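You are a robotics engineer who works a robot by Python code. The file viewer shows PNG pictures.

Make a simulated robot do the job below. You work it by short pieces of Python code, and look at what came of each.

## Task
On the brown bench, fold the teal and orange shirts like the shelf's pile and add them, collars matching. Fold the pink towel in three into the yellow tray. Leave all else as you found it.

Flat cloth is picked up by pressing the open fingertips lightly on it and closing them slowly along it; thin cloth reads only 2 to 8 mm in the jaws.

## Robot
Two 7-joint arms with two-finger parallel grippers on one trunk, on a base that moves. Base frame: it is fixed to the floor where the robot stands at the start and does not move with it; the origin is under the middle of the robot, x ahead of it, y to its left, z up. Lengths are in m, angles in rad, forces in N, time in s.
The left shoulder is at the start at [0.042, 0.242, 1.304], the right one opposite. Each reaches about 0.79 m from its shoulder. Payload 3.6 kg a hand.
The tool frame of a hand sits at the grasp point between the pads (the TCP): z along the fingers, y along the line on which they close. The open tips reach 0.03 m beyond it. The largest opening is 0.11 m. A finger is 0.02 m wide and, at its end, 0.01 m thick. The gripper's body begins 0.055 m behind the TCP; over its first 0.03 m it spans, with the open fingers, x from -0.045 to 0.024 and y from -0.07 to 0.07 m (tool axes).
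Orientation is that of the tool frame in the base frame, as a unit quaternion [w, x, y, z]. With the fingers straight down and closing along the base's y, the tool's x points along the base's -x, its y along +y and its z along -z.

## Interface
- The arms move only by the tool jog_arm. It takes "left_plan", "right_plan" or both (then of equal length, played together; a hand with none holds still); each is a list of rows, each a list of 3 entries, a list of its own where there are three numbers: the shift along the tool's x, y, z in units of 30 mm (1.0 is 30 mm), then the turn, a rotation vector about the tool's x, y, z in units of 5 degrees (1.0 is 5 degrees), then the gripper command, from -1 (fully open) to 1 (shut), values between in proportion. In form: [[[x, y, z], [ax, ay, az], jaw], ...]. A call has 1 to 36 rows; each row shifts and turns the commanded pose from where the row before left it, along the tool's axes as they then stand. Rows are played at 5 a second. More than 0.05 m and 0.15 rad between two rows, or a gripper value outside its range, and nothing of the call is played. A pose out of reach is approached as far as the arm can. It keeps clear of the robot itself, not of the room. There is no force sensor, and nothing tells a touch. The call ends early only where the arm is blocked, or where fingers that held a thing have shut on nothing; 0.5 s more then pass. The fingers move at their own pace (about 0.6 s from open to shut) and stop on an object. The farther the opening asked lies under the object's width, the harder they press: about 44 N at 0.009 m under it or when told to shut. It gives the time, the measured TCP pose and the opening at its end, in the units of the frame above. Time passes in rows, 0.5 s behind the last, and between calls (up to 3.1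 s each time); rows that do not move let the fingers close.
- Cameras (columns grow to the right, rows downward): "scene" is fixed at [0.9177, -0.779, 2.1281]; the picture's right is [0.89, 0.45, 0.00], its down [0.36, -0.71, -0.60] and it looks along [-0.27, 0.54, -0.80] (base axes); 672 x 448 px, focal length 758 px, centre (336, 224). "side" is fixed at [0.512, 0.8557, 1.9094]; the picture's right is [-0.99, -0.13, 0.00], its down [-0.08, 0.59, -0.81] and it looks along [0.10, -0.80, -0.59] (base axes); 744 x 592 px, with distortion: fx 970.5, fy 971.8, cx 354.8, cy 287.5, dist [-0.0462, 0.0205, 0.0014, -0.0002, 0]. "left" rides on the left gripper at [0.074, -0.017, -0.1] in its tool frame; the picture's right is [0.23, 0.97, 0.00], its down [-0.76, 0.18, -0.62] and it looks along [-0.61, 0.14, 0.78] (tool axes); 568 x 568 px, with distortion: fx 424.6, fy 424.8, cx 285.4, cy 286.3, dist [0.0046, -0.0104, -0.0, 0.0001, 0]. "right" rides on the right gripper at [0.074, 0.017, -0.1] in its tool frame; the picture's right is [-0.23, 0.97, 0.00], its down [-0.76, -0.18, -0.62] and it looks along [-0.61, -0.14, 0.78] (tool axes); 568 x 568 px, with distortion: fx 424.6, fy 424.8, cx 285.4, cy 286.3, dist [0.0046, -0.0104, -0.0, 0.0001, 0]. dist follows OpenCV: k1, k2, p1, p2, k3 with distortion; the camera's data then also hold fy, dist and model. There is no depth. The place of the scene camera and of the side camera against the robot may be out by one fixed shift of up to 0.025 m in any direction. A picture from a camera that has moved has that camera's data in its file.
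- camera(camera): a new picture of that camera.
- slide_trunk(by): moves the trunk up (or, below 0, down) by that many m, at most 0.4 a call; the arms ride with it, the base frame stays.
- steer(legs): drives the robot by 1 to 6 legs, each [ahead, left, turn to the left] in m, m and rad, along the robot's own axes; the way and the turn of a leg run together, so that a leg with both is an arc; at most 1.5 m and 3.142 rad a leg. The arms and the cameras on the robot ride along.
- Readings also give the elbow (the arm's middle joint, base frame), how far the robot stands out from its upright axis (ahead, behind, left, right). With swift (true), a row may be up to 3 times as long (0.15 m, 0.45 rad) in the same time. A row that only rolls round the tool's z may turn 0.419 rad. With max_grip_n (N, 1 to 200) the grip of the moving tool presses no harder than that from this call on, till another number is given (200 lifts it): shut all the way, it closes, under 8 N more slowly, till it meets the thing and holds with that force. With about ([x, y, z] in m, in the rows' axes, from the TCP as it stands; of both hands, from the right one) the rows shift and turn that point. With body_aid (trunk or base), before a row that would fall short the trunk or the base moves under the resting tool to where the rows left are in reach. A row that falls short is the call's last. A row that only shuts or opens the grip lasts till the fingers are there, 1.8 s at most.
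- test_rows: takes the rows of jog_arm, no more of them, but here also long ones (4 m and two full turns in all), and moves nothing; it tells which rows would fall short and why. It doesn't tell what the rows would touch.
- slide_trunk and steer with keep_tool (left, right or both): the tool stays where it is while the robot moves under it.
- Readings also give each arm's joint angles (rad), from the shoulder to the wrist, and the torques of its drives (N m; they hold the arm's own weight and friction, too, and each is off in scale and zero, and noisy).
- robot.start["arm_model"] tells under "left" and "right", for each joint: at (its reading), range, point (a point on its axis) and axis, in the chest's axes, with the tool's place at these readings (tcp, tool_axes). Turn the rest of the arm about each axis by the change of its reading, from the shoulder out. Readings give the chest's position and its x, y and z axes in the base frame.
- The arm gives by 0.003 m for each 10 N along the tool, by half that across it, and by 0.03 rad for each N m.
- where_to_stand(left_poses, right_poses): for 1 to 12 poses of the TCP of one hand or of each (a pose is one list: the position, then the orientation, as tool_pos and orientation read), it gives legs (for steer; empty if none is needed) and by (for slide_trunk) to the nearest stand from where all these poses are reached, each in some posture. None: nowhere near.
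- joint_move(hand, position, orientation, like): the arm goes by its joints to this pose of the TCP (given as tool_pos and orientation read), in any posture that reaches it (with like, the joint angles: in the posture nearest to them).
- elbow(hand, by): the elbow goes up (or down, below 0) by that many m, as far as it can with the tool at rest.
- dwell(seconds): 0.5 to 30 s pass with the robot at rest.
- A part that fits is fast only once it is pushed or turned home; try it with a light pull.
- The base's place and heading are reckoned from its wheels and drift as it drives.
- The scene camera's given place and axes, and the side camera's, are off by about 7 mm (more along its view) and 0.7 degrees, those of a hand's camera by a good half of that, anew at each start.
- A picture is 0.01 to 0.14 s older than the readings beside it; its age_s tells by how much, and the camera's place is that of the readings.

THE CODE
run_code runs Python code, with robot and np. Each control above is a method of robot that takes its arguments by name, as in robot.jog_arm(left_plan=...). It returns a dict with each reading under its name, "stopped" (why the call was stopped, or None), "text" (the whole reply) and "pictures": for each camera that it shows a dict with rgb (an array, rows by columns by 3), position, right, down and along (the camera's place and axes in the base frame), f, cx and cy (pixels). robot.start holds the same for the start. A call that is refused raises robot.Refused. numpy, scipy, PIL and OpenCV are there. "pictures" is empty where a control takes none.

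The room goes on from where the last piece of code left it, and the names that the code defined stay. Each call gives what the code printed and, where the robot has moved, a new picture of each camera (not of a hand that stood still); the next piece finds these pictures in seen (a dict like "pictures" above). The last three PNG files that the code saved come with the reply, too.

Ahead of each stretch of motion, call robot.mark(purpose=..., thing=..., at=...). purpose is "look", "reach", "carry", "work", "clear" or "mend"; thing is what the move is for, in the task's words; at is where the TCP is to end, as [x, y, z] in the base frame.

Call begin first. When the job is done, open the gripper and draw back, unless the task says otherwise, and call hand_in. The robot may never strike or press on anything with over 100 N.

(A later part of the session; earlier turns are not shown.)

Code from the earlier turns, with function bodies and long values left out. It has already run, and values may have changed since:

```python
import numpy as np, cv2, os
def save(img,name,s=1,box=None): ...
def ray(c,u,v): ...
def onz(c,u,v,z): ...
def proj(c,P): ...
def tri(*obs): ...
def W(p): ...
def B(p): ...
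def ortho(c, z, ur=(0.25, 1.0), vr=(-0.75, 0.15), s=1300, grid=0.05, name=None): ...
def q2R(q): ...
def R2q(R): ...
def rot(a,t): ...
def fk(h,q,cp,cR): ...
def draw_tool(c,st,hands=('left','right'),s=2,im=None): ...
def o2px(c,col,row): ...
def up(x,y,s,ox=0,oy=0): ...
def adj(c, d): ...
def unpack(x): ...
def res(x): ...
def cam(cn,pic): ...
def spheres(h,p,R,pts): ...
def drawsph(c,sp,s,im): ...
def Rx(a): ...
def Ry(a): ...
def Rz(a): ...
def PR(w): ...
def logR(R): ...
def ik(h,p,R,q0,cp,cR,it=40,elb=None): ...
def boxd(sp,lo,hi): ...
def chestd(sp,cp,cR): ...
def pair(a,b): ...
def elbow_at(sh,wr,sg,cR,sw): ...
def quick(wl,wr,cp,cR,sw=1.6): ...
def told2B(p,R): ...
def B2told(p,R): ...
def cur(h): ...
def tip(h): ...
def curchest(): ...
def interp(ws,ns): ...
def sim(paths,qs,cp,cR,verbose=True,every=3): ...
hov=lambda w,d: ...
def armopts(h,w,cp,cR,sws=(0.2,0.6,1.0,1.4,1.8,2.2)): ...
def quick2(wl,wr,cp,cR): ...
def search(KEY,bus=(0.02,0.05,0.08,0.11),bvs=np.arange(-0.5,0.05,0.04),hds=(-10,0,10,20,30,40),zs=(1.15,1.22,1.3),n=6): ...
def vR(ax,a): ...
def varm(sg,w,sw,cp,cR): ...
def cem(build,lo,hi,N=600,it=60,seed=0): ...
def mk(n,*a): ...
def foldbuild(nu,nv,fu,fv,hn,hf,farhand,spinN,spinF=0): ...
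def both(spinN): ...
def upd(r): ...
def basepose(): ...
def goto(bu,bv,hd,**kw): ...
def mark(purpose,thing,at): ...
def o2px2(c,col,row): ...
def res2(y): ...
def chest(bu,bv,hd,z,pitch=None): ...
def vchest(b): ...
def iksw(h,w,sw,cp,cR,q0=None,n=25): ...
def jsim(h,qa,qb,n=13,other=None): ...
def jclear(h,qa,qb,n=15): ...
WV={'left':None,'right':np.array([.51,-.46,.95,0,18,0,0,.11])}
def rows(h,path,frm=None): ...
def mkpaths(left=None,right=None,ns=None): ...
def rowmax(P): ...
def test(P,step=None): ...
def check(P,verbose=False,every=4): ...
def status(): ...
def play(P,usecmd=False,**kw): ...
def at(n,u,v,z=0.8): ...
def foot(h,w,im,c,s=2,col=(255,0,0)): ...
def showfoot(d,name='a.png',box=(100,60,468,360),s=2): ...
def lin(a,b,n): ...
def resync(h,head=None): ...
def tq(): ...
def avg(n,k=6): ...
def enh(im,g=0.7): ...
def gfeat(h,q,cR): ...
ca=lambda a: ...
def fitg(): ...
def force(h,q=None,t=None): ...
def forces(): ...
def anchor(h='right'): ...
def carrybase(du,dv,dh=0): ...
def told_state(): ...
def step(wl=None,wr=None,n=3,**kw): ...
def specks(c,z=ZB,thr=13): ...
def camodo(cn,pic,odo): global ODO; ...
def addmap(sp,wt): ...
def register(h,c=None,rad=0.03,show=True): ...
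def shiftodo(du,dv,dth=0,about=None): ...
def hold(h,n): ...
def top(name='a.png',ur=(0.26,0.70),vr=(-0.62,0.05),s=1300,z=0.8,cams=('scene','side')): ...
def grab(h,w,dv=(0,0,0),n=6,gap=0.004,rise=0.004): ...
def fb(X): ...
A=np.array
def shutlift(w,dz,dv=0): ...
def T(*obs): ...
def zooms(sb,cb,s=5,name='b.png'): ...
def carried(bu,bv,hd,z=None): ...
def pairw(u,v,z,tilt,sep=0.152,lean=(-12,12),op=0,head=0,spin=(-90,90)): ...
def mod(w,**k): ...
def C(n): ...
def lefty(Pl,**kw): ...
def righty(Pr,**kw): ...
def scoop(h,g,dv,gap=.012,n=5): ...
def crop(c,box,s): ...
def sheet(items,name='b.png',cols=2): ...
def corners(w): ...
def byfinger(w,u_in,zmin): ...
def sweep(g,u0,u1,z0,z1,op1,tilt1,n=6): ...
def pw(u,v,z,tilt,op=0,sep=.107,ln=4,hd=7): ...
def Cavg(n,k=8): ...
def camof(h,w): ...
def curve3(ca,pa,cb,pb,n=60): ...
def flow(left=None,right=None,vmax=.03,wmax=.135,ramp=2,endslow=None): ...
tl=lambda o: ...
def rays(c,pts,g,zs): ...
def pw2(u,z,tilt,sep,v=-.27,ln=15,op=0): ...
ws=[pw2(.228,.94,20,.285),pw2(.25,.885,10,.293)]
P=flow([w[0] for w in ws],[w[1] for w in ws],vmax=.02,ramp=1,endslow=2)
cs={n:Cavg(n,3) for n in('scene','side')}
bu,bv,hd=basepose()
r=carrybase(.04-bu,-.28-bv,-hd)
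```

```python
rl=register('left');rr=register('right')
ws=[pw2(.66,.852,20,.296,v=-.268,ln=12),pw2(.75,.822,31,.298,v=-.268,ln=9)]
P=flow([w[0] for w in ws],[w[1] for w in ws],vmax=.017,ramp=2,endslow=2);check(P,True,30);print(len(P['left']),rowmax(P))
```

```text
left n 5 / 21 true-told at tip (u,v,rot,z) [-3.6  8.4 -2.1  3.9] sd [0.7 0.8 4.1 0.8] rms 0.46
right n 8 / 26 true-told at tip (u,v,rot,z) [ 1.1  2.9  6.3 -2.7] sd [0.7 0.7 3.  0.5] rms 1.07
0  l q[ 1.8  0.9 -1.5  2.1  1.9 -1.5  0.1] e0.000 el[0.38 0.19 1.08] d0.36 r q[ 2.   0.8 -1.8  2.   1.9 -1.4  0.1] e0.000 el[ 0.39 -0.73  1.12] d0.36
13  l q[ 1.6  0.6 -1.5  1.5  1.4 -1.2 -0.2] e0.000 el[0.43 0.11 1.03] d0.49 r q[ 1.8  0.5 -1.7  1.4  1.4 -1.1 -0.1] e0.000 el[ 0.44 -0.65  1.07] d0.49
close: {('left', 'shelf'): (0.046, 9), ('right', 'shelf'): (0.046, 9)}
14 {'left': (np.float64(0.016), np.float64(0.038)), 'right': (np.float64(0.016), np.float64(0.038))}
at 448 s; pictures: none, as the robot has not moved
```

```python
shiftodo(-.001,.0055)
ws=[pw2(.66,.852,20,.296,v=-.265,ln=12),pw2(.755,.82,31,.298,v=-.265,ln=9)]
P=flow([w[0] for w in ws],[w[1] for w in ws],vmax=.016,ramp=2,endslow=2)
mark('carry','orange shirt',[.74,-.265,.845])
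r=play(P)
top('d.png',ur=(.26,.72),vr=(-.62,.06),s=1500)
```

```text
left tip [ 0.7555 -0.1164  0.8199] err mm [ 0.5 -0.4 -0.1] deg [ 0.  -0.1  0.1] grip 0.0029 elbow [0.43 0.11 1.03] q [1.58, 0.57, -1.48, 1.42, 1.37, -1.24, -0.22]
right tip [ 0.7548 -0.4138  0.82  ] err mm [-0.3  0.2  0. ] deg [ 0.  -0.1 -0.1] grip 0.0022 elbow [ 0.44 -0.64  1.07] q [1.74, 0.52, -1.73, 1.4, 1.43, -1.1, -0.17]
t 451.6 chest [ 0.139 -0.272  1.095]
at 452 s; pictures: scene, right, left, side, d.png
```

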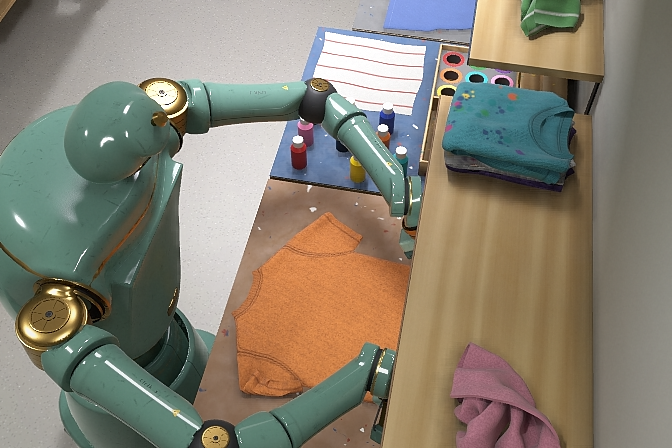

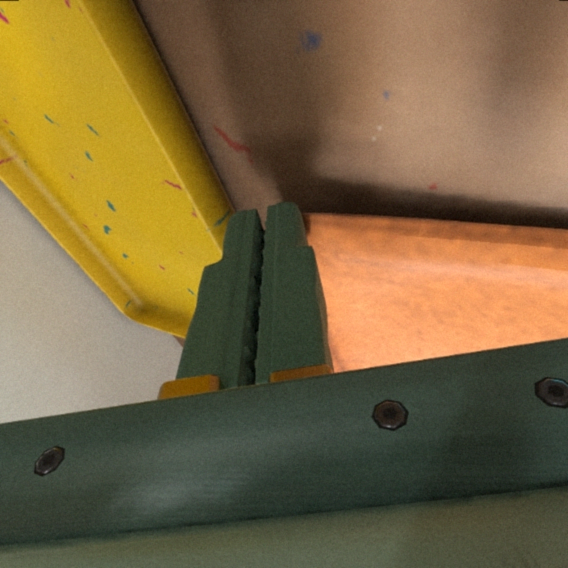

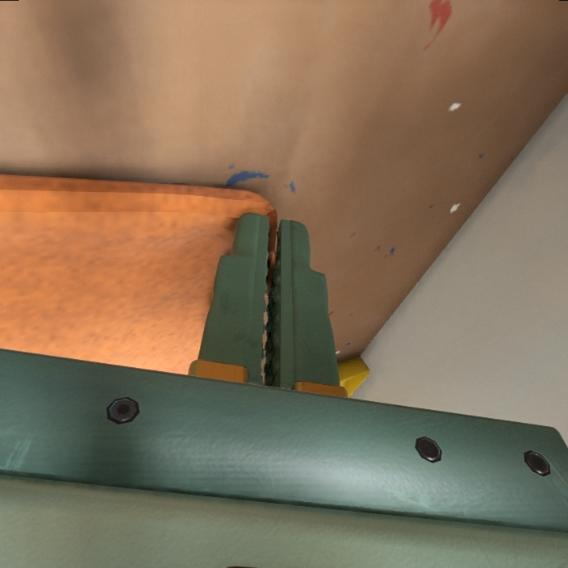

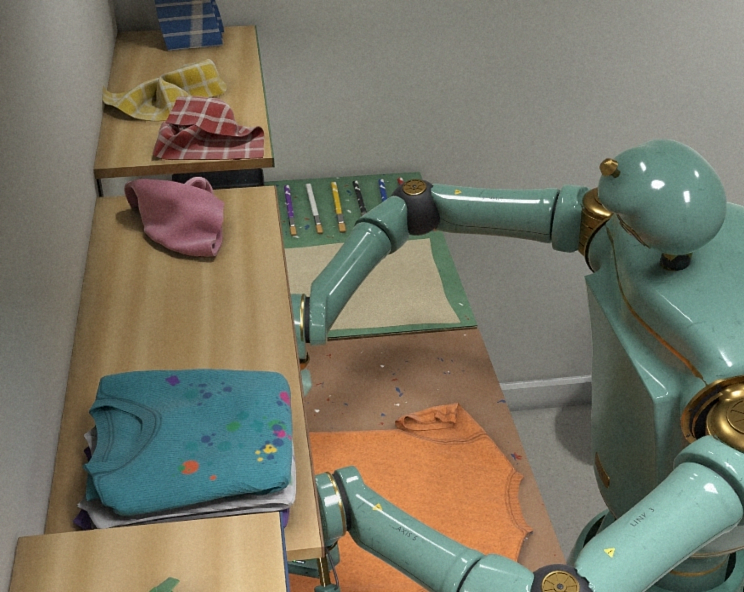

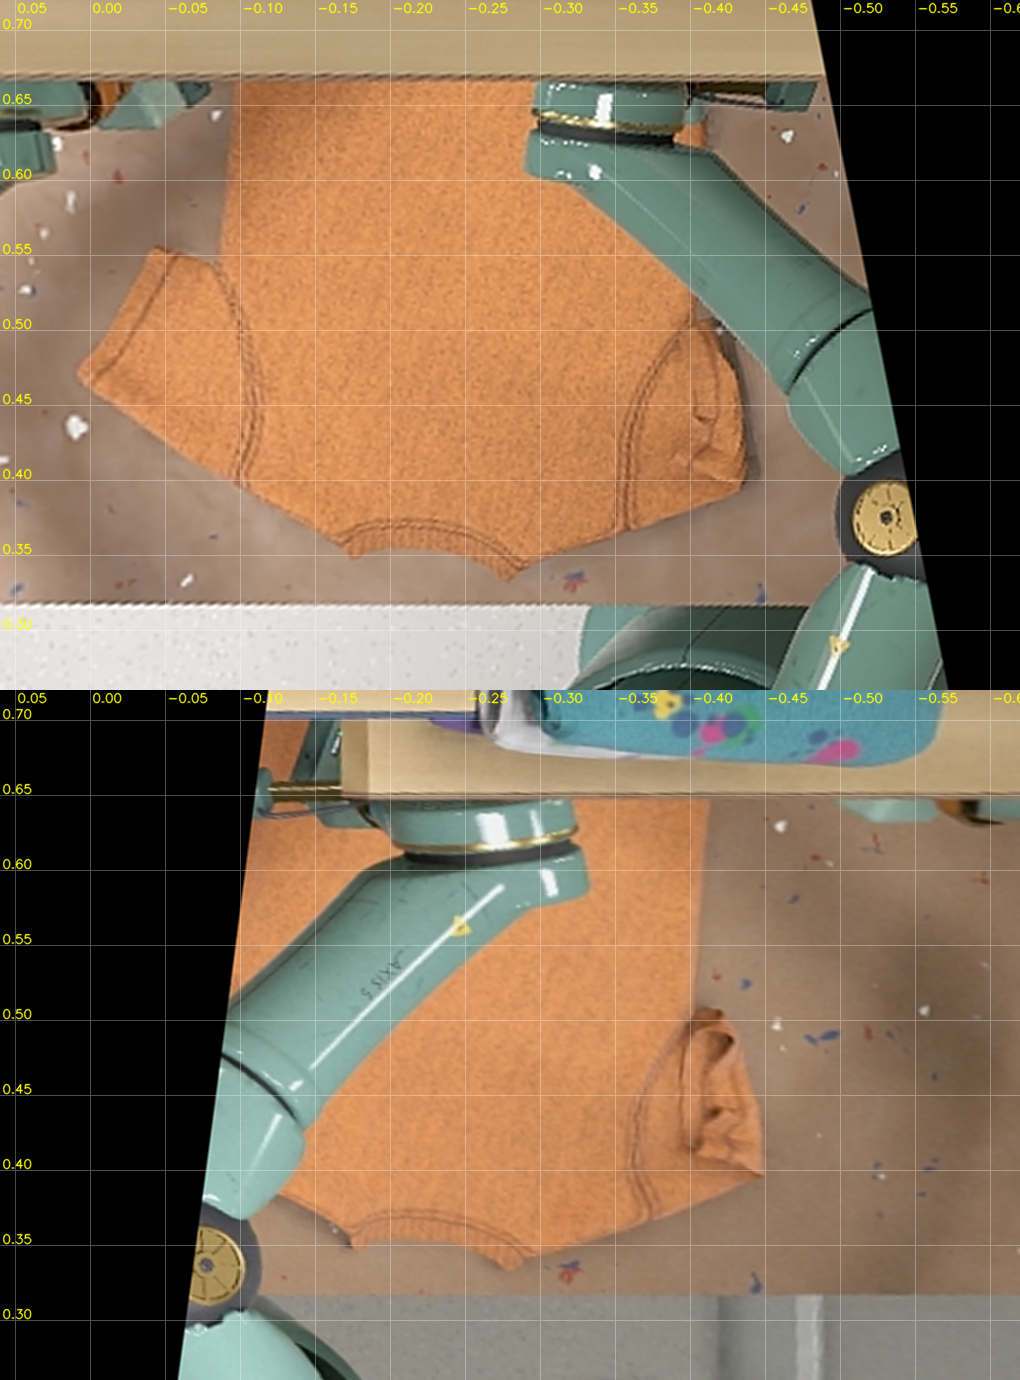

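```python
wl,wr=WV['left'].copy(),WV['right'].copy()
l1=mod(wl,u=.765,z=.811);r1=mod(wr,u=.758,z=.811)
l2=mod(l1,op=.016);r2=mod(r1,op=.014)
Lw=[mod(l2,du=.028,z=.815,tilt=37),mod(l2,du=.02,z=.85,tilt=42,op=.02),[.66,-.07,.885,-68,24,-7,0,.036],[.50,-.005,.865,-31,5,-5,0,.04]]
Rw=[mod(r2,du=-.002,z=.828,tilt=34),mod(r2,du=-.012,z=.855,tilt=38,op=.02),[.62,-.42,.89,55,20,7,0,.036],[.44,-.42,.885,0,3,5,0,.04]]
Pa={'left':np.vstack([lin(wl,l1,2),[l2]]),'right':np.vstack([lin(wr,r1,2),[r2]])}
keep=dict(WV);WV['left'],WV['right']=l2,r2;Pb=flow(Lw,Rw,vmax=.028,ramp=2,endslow=2);WV.update(keep)
P={h:np.vstack([Pa[h],Pb[h]]) for h in Pa};check(P,True,4);print(len(P['left']),rowmax(P))
```

```text
0  l q[ 1.6  0.6 -1.5  1.4  1.4 -1.2 -0.2] e0.000 el[0.43 0.11 1.03] d0.50 r q[ 1.7  0.5 -1.7  1.4  1.4 -1.1 -0.2] e0.000 el[ 0.44 -0.64  1.06] d0.50
4  l q[ 1.6  0.5 -1.5  1.3  1.2 -1.1 -0.3] e0.000 el[0.44 0.09 1.02] d0.52 r q[ 1.7  0.5 -1.7  1.4  1.4 -1.1 -0.1] e0.000 el[ 0.44 -0.65  1.07] d0.49
8  l q[ 1.6  0.7 -1.4  1.7  1.4 -1.4  0.1] e0.000 el[0.41 0.15 1.05] d0.45 r q[ 1.9  0.7 -1.7  1.8  1.5 -1.3  0.3] e0.000 el[ 0.42 -0.68  1.1 ] d0.43
12  l q[ 1.7  0.9 -1.5  1.9  1.7 -1.6  0.4] e0.000 el[0.38 0.19 1.07] d0.40 r q[ 2.   0.7 -1.8  2.   1.8 -1.5  0.9] e0.000 el[ 0.4  -0.7   1.13] d0.38
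16  l q[ 1.8  1.  -1.5  2.1  2.  -1.7  0.8] e0.000 el[0.34 0.22 1.09] d0.36 r q[ 2.1  0.8 -1.9  2.2  2.  -1.5  1.5] e0.000 el[ 0.39 -0.71  1.15] d0.33
20  l q[ 1.8  1.2 -1.6  2.2  2.1 -1.7  1. ] e0.000 el[0.31 0.25 1.09] d0.33 r q[ 2.2  0.8 -1.9  2.4  2.1 -1.5  1.9] e0.000 el[ 0.38 -0.72  1.17] d0.28
close: {('left', 'shelf'): (0.036, 8), ('right', 'shelf'): (0.05, 7)}
21 {'left': (np.float64(0.026), np.float64(0.092)), 'right': (np.float64(0.025), np.float64(0.127))}
at 452 s; pictures: none, as the robot has not moved
```

```python
mark('clear','orange shirt',[.47,-.21,.9])
r=play(P,usecmd=True)
top('d.png',ur=(.26,.72),vr=(-.62,.06),s=1500)
cs={n:Cavg(n,5) for n in('left','right')}
sheet([(cs['left'],(60,0,508,380),2),(cs['right'],(60,0,508,380),2)],'e.png',2)
```

```text
left tip [ 0.4993 -0.0048  0.8651] err mm [-0.7  0.3  0.1] deg [-0.3  0.  -0.1] grip 0.0407 elbow [0.31 0.25 1.09] q [1.8, 1.18, -1.58, 2.2, 2.06, -1.72, 1.01]
right tip [ 0.44   -0.42    0.8848] err mm [-0.1 -0.  -0.2] deg [ 0.  -0.1 -0.1] grip 0.04 elbow [ 0.38 -0.72  1.17] q [2.2, 0.79, -1.93, 2.37, 2.08, -1.47, 1.95]
t 456.7 chest [ 0.139 -0.272  1.095]
at 457 s; pictures: scene, right, left, side, d.png, e.png
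```

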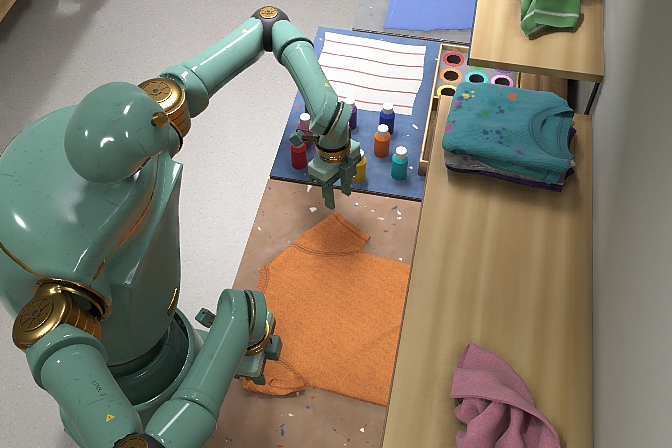

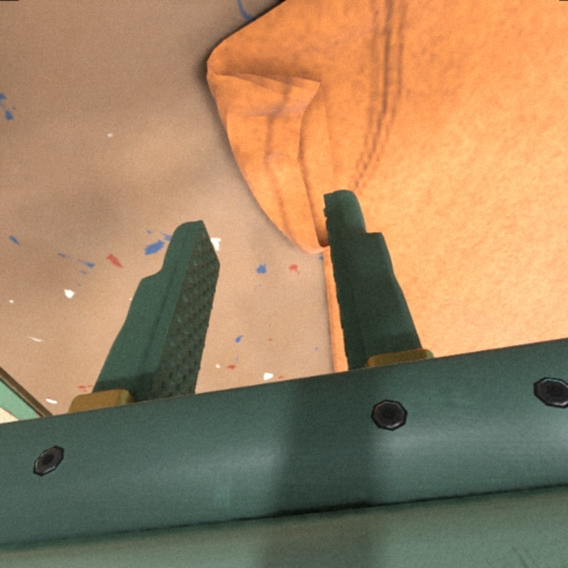

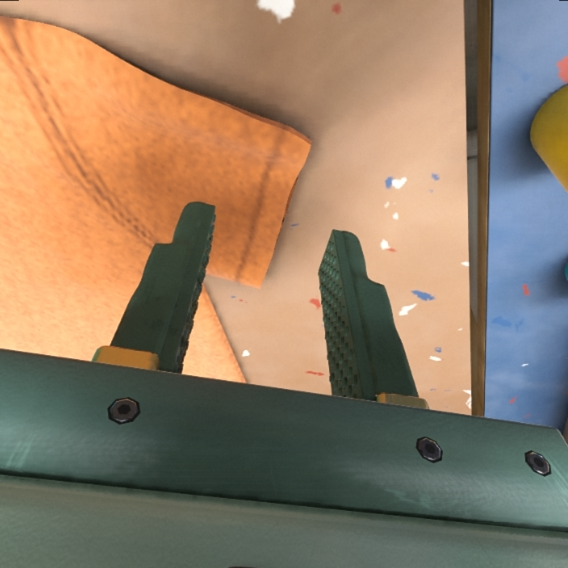

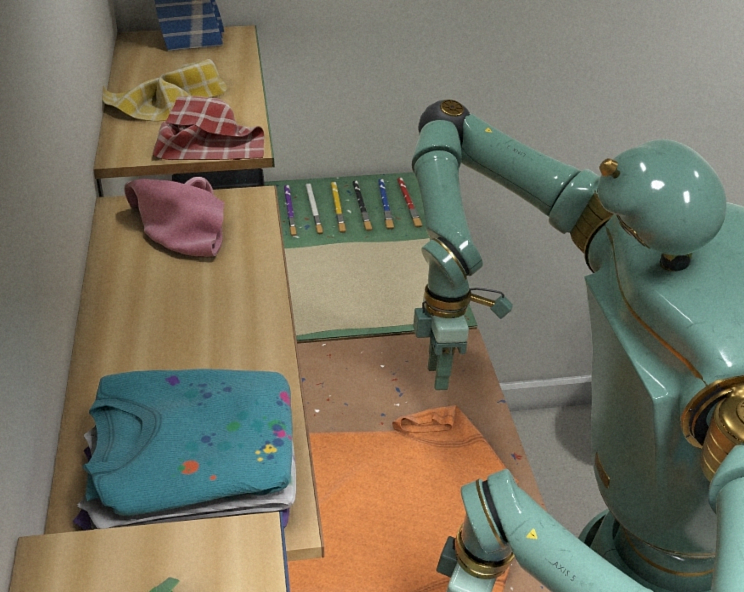

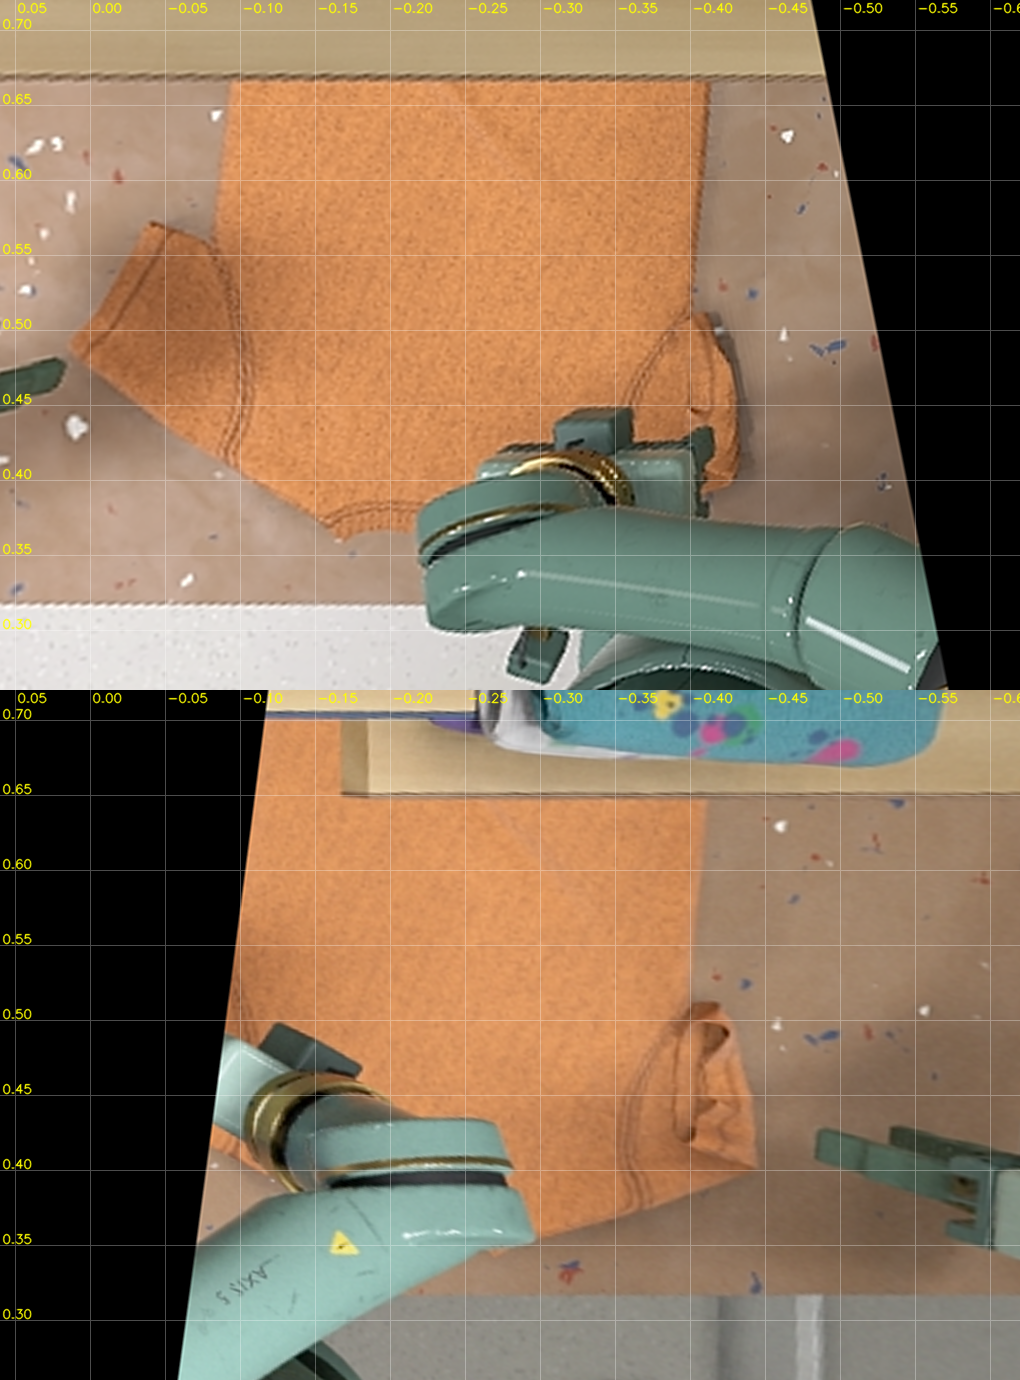

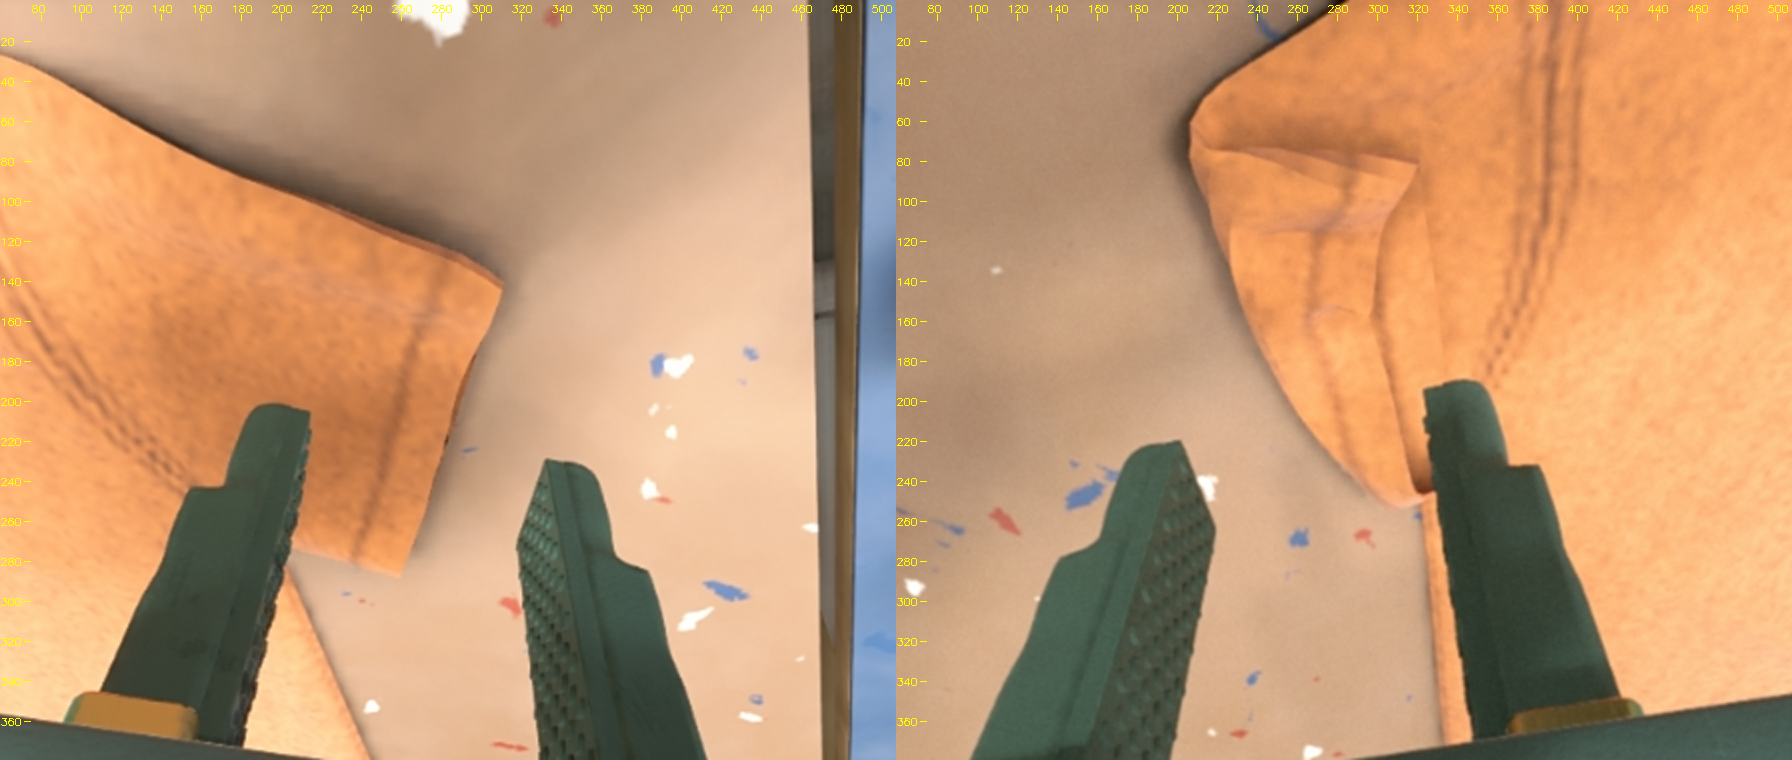

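```python
cr,cl=cs['right'],cs['left'];sd=Cavg('side',12);sc=Cavg('scene',8)
register('left');register('right')
c=dict(cr);c['rgb']=np.clip((cr['rgb']-60)*1.3,0,255)
sheet([(c,(190,30,350,270),4),(sd,(385,395,475,445),11)],'e.png',2)
print('left sleeve tip',B(onz(cl,311,143,.803)).round(4),T((cl,311,143),(sc,336,211)),'cuff low',B(onz(cl,260,287,.80)).round(4),'cuff mid',B(onz(cl,285,207,.80)).round(4),'armpit',B(onz(cl,204,278,.80)).round(4))
```

```text
left n 6 / 8 true-told at tip (u,v,rot,z) [-3.9  0.5 13.2  1.3] sd [1.5 1.  6.4 1.2] rms 0.54
right n 10 / 11 true-told at tip (u,v,rot,z) [ 0.4 -1.9  6.8  0. ] sd [1.  0.7 5.1 1. ] rms 1.58
left sleeve tip [0.496  0.0098 0.803 ] (array([0.491, 0.009, 0.808]), [0.0029, 0.0029]) cuff low [ 0.5794 -0.0468  0.8   ] cuff mid [ 0.5275 -0.0133  0.8   ] armpit [ 0.5633 -0.0779  0.8   ]
at 457 s; pictures: e.png
```

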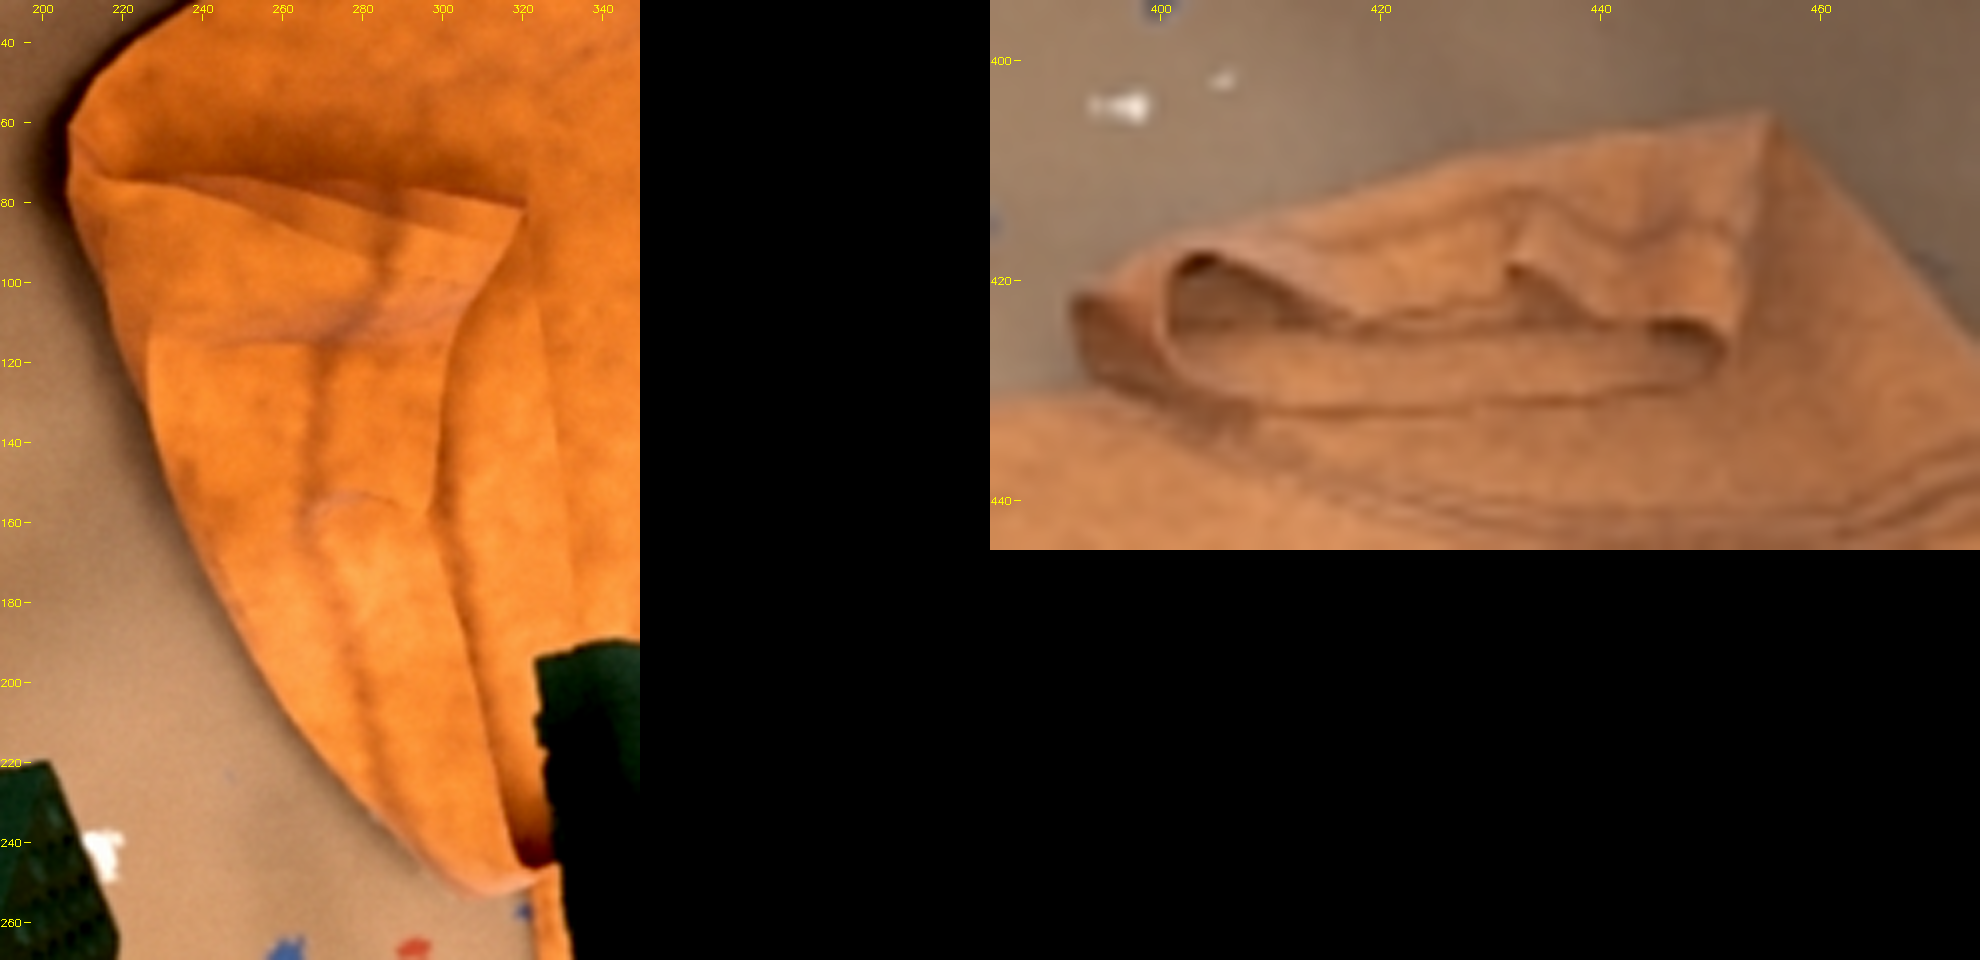

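```python
for nm,a,b in(('tip',(320,82),(451.5,426)),('ridge',(313,91),(448,423.5)),('dip',(301,116),(441,423.5)),('pucker',(296,157),(432,419)),('fold corner',(207,62),(455.5,405)),('far top',(318,243),(403,418)),('lower cuff',(329,140),(432,431))):
    print(nm,T((cr,*a),(sd,*b)))
print('top edge',curve3(cr,[(300,78),(270,75),(240,73)],sd,[(452,426),(453,418),(454,412),(455.5,405)]))
c=dict(sc);c['rgb']=enh(sc['rgb'],1);
for nm,c_,pt in(('armpitL',sc,(360,252)),('neckL',sc,(259,268)),('shoulderL',sc,(291,244))): print(nm,B(onz(c_,*pt,.8)).round(3))
im=ortho(dict(sc,rgb=enh(sc['rgb'],.9)),.8,ur=(.32,.68),vr=(-.48,.04),s=2600,name='d.png')
```

```text
tip (array([ 0.42 , -0.386,  0.811]), [0.0013, 0.0013])
ridge (array([ 0.424, -0.39 ,  0.812]), [0.0025, 0.0025])
dip (array([ 0.434, -0.397,  0.806]), [0.0017, 0.0017])
pucker (array([ 0.449, -0.403,  0.813]), [0.0005, 0.0005])
fold corner (array([ 0.402, -0.432,  0.81 ]), [0.0031, 0.0031])
far top (array([ 0.497, -0.403,  0.821]), [0.0008, 0.0008])
lower cuff (array([ 0.451, -0.386,  0.803]), [0.0018, 0.0018])
(300, 78) [452. 426.] [ 0.418 -0.393  0.803] [0.0007, 0.0007]
(270, 75) [452. 425.] [ 0.415 -0.406  0.794] [0.0, 0.0]
(240, 73) [453. 419.] [ 0.411 -0.419  0.793] [0.0, 0.0]
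top edge [[ 0.41782015 -0.39306763  0.8033    ]
 [ 0.41490308 -0.40554083  0.7938    ]
 [ 0.41070325 -0.41890539  0.793     ]]
armpitL [ 0.558 -0.084  0.8  ]
neckL [ 0.36  -0.164  0.8  ]
shoulderL [ 0.411 -0.092  0.8  ]
at 457 s; pictures: d.png
```

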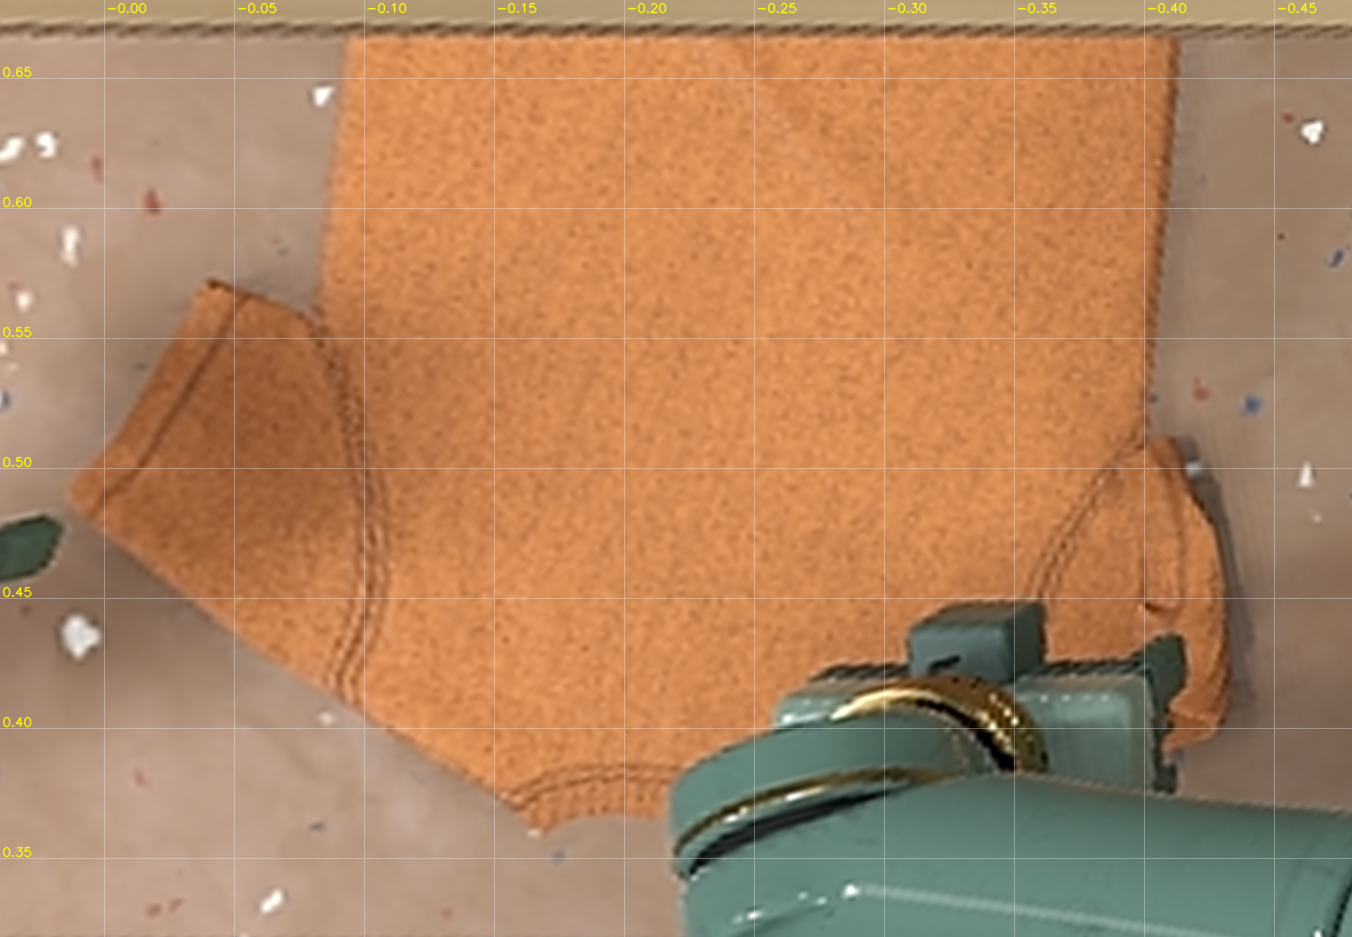

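```python
for x,y in[(311,143),(295,131),(280,125),(240,109),(200,93)]: print(B(onz(cl,x,y,.805)).round(4))
def CL(s,t=0): return A([s,-.2405-.106*(s-.534)])+t*A([.1054,.9944])
eL=A([np.cos(np.radians(-40)),np.sin(np.radians(-40)),0]);eR=A([.978,-.208,0])
gL=A([.4862,-.0005,.8017,50,4.6,-3.9,0,.04]);gL[:3]+=.008*eL
gR=A([.417,-.398,.8048,78,1,0,0,.03]);gR[:3]+=.005*eR
showfoot({'left':gL,'right':gR},'d.png',box=(150,20,400,260),s=3)
P=flow([mod(gL,dz=.02,spin=44),gL],[mod(gR,dz=.022,spin=72),gR],vmax=.02,ramp=1,endslow=2);check(P,True,6);print(len(P['left']),rowmax(P))
```

```text
[0.4951 0.0101 0.805 ]
[0.4877 0.0048 0.805 ]
[ 0.4832 -0.0007  0.805 ]
[ 0.4717 -0.015   0.805 ]
[ 0.4606 -0.0288  0.805 ]
0  l q[ 1.8  1.2 -1.6  2.2  2.1 -1.7  1.1] e0.000 el[0.31 0.25 1.09] d0.32 r q[ 2.2  0.8 -1.9  2.4  2.1 -1.5  1.9] e0.000 el[ 0.38 -0.71  1.17] d0.28
6  l q[ 1.8  1.2 -1.7  2.2  2.  -1.7  1.8] e0.000 el[0.31 0.25 1.09] d0.32 r q[ 2.1  0.7 -1.9  2.4  2.1 -1.6  1.3] e0.000 el[ 0.41 -0.69  1.15] d0.28
12  l q[ 1.8  1.2 -1.8  2.2  1.8 -1.5  2.4] e0.000 el[0.31 0.24 1.08] d0.33 r q[ 1.8  0.6 -1.9  2.3  1.9 -1.6  0.8] e0.000 el[ 0.42 -0.68  1.09] d0.29
close: {}
13 {'left': (np.float64(0.011), np.float64(0.127)), 'right': (np.float64(0.013), np.float64(0.125))}
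at 457 s; pictures: d.png
```

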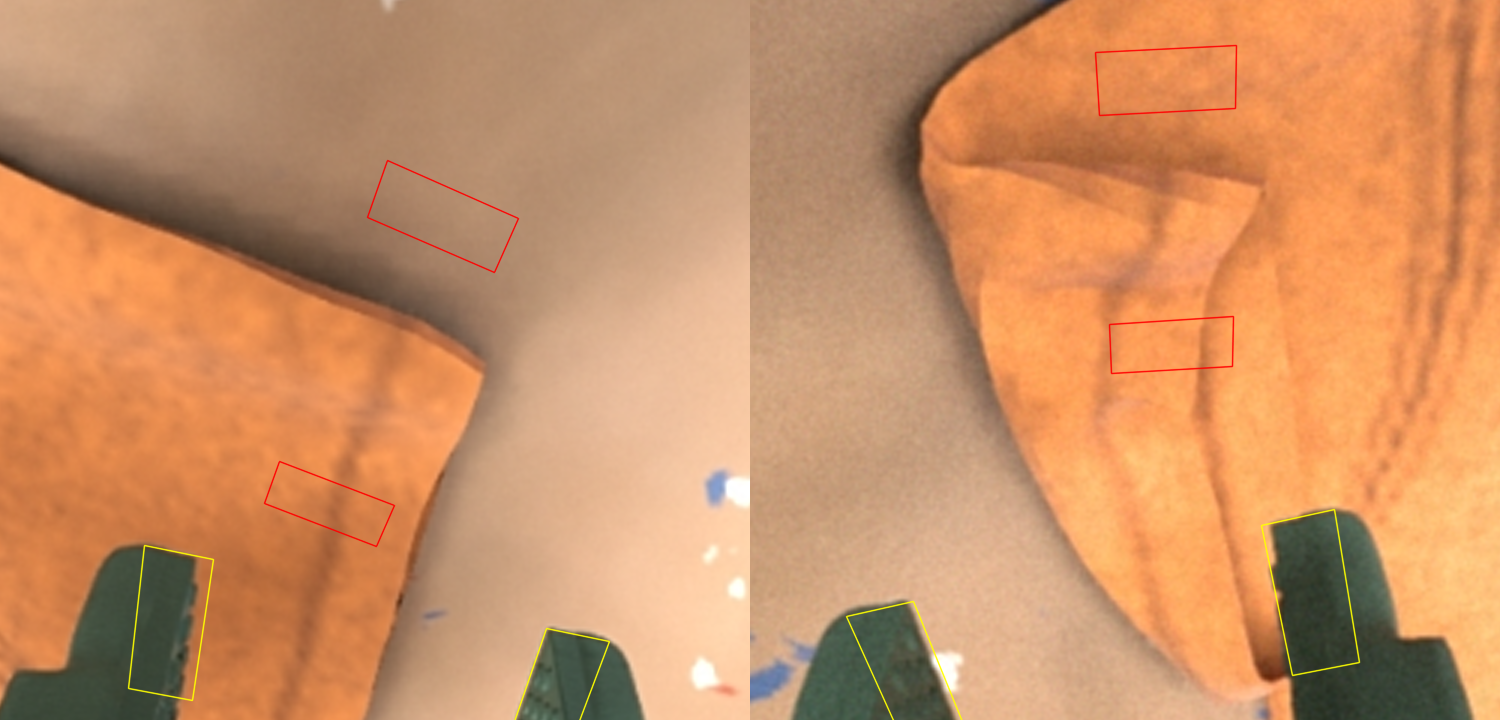

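```python
gR[1]-=.002
P=flow([mod(gL,dz=.02,spin=44),gL],[mod(gR,dz=.022,spin=72),gR],vmax=.02,ramp=1,endslow=2)
P['left']=np.vstack([P['left'],scoop('left',gL,.012*eL)]);P['right']=np.vstack([P['right'],scoop('right',gR,.008*eR)])
print(rowmax(P));mark('reach','orange shirt sleeves',PR(gR)[0])
r=play(P,usecmd=True);forces()
```

```text
{'left': (np.float64(0.011), np.float64(0.127)), 'right': (np.float64(0.013), np.float64(0.125))}
left tip [ 0.5017 -0.0131  0.8033] err mm [0.2 0.3 0.4] deg [-0.2  0.   0.1] grip 0.0036 elbow [0.32 0.24 1.08] q [1.77, 1.12, -1.76, 2.16, 1.84, -1.54, 2.4]
right tip [ 0.43   -0.403   0.8059] err mm [ 0.2 -0.3 -0.1] deg [-0.  -0.1 -0.1] grip 0.0029 elbow [ 0.42 -0.68  1.09] q [1.86, 0.66, -1.87, 2.3, 1.88, -1.61, 0.78]
t 462.3 chest [ 0.139 -0.272  1.095]
F left [-1.6  0.2  2.1] right [ 0.4 -1.   0.4]
at 462 s; pictures: scene, right, left, side
```

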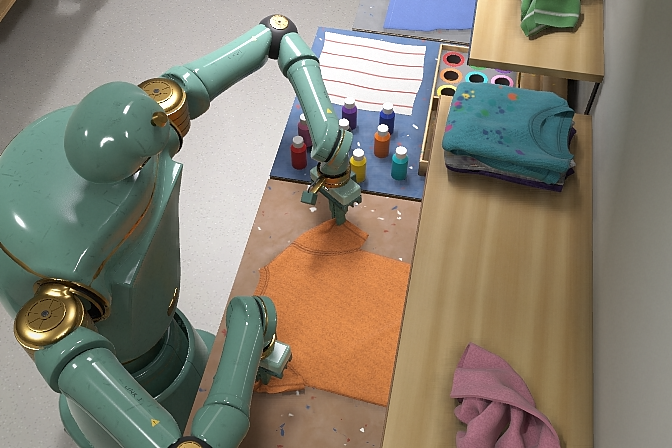

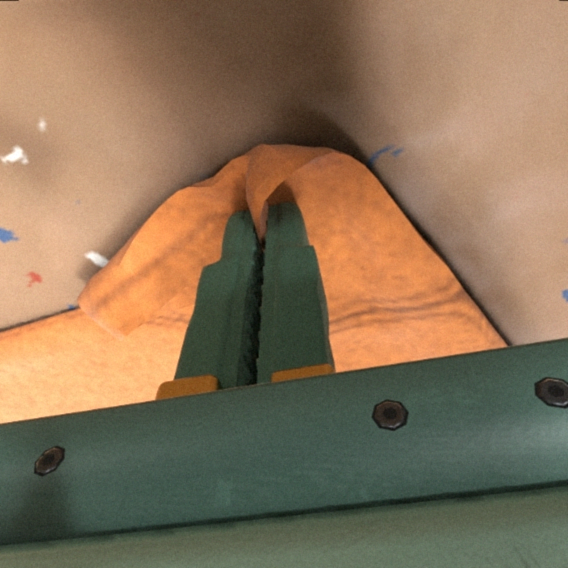

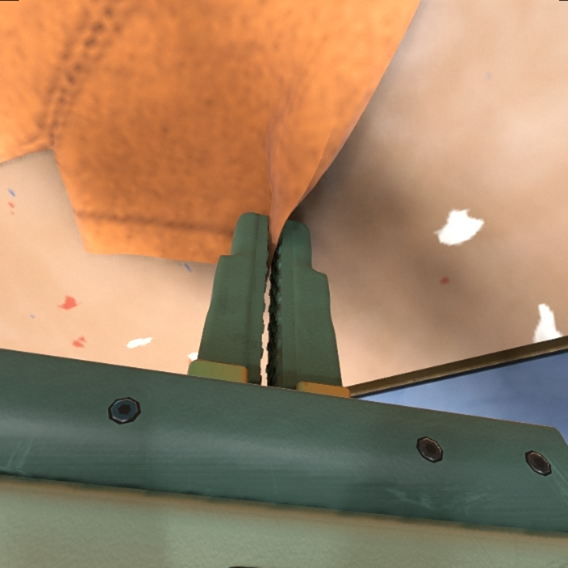

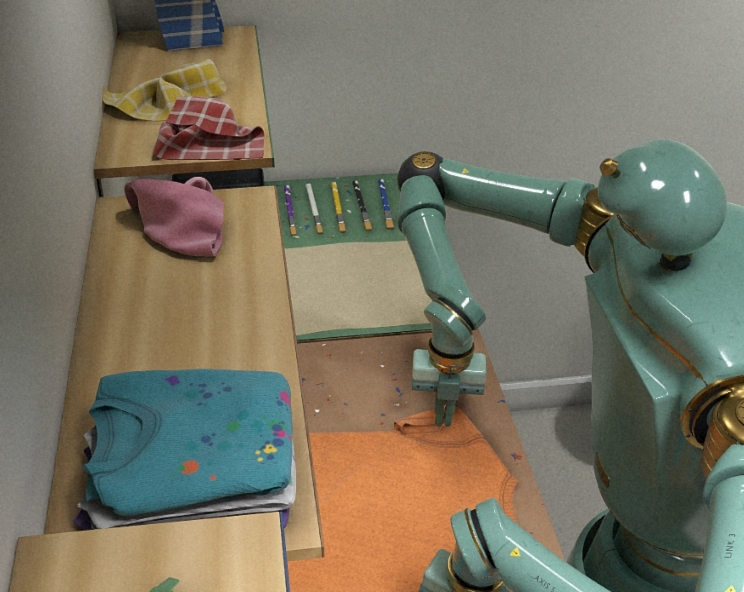

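```python
def SW(s,t,z,spin,tilt,lean,op=0): return A([*CL(s,t),z,spin,tilt,lean,0,op])
Rw=[SW(.443,-.158,.855,75,2,2),SW(.449,-.085,.912,67,3,6)]
Lw=[SW(.474,.226,.825,35,4,-5),SW(.474,.215,.848,12,4,-6)]
P=flow(Lw,Rw,vmax=.02,ramp=1,endslow=1);check(P,True,16);print(len(P['left']),rowmax(P))
mark('work','orange shirt right sleeve',PR(SW(.449,.055,.812,51,3,10))[0])
r=play(P,usecmd=True);forces()
```

```text
0  l q[ 1.8  1.1 -1.8  2.2  1.9 -1.5  2.4] e0.000 el[0.32 0.24 1.08] d0.33 r q[ 1.9  0.7 -1.9  2.3  1.9 -1.6  0.8] e0.000 el[ 0.42 -0.68  1.1 ] d0.30
8  l q[ 1.8  1.1 -1.7  2.2  2.  -1.6  1.8] e0.000 el[0.32 0.24 1.09] d0.33 r q[ 2.1  0.5 -1.7  2.2  2.2 -1.6  1. ] e0.000 el[ 0.44 -0.63  1.17] d0.33
close: {}
9 {'left': (np.float64(0.008), np.float64(0.097)), 'right': (np.float64(0.018), np.float64(0.031))}
left tip [ 0.4968 -0.0205  0.8475] err mm [ 0.1 -0.  -0.6] deg [-0.3  0.   0.2] grip 0.0036 elbow [0.32 0.24 1.09] q [1.84, 1.14, -1.69, 2.2, 2.0, -1.62, 1.76]
right tip [ 0.4395 -0.3162  0.9123] err mm [-0.5 -0.2  0.3] deg [0.  0.1 0.1] grip 0.0029 elbow [ 0.44 -0.63  1.17] q [2.11, 0.45, -1.71, 2.2, 2.17, -1.56, 1.01]
t 464.8 chest [ 0.139 -0.272  1.095]
F left [-0.7  0.1 -0.3] right [ 0.6 -1.3 -0.9]
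at 465 s; pictures: scene, right, left, side
```

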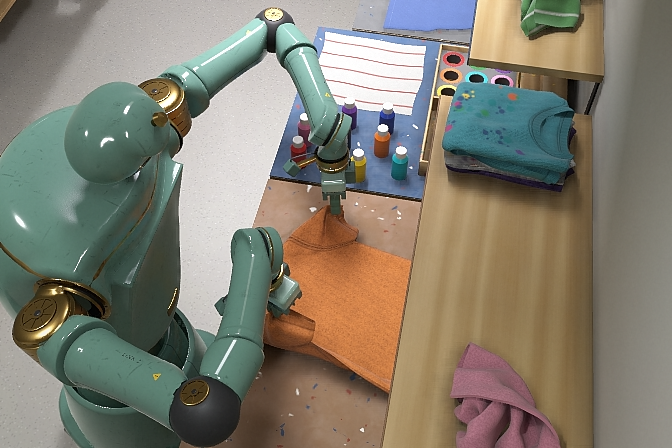

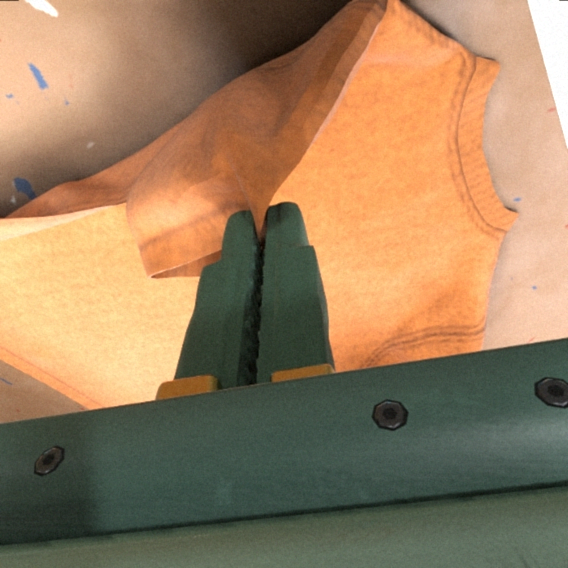

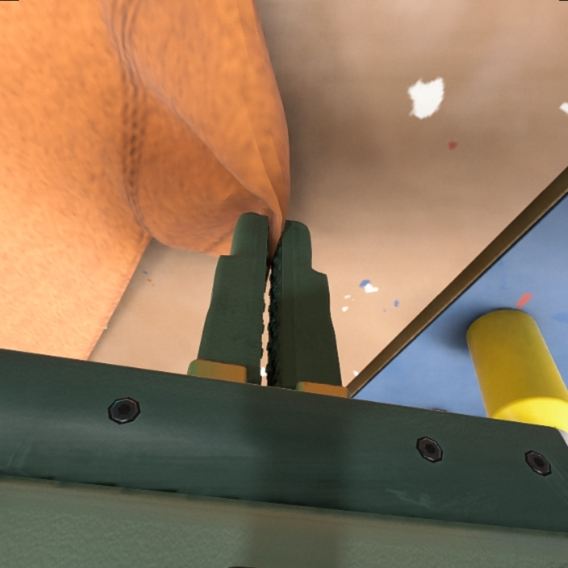

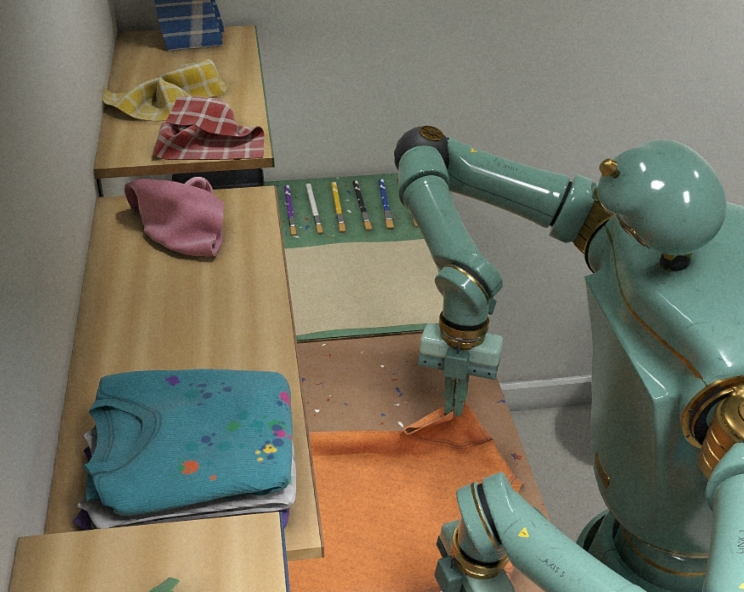

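```python
Rw=[SW(.45,.005,.885,58,3,9),SW(.451,.055,.812,51,3,11)]
Lw=[SW(.474,.212,.855,0,4,-8),SW(.474,.208,.862,-10,4,-10)]
P=flow(Lw,Rw,vmax=.02,ramp=1,endslow=2);check(P,True,16);print(len(P['left']),rowmax(P))
r=play(P,usecmd=True)
top('d.png',ur=(.30,.70),vr=(-.5,.04),s=1900)
```

```text
0  l q[ 1.8  1.1 -1.7  2.2  2.  -1.6  1.7] e0.000 el[0.32 0.24 1.09] d0.32 r q[ 2.1  0.4 -1.7  2.2  2.2 -1.6  1. ] e0.000 el[ 0.44 -0.62  1.17] d0.33
10  l q[ 1.8  1.2 -1.6  2.2  2.1 -1.6  1.3] e0.000 el[0.31 0.24 1.09] d0.32 r q[ 1.9  0.  -1.8  1.8  1.8 -1.3  1.3] e0.000 el[ 0.47 -0.5   1.1 ] d0.42
close: {'pair': (0.075, 9)}
11 {'left': (np.float64(0.002), np.float64(0.048)), 'right': (np.float64(0.019), np.float64(0.036))}
left tip [ 0.496  -0.0265  0.8611] err mm [ 0.2  0.9 -0.9] deg [-0.1  0.2  0.1] grip 0.0036 elbow [0.31 0.24 1.09] q [1.82, 1.17, -1.62, 2.2, 2.06, -1.61, 1.35]
right tip [ 0.4568 -0.1775  0.812 ] err mm [ 0.  -0.5 -0. ] deg [ 0.  -0.  -0.1] grip 0.0029 elbow [ 0.47 -0.5   1.1 ] q [1.88, 0.04, -1.83, 1.81, 1.85, -1.34, 1.29]
t 467.7 chest [ 0.139 -0.272  1.095]
at 468 s; pictures: scene, right, left, side, d.png
```

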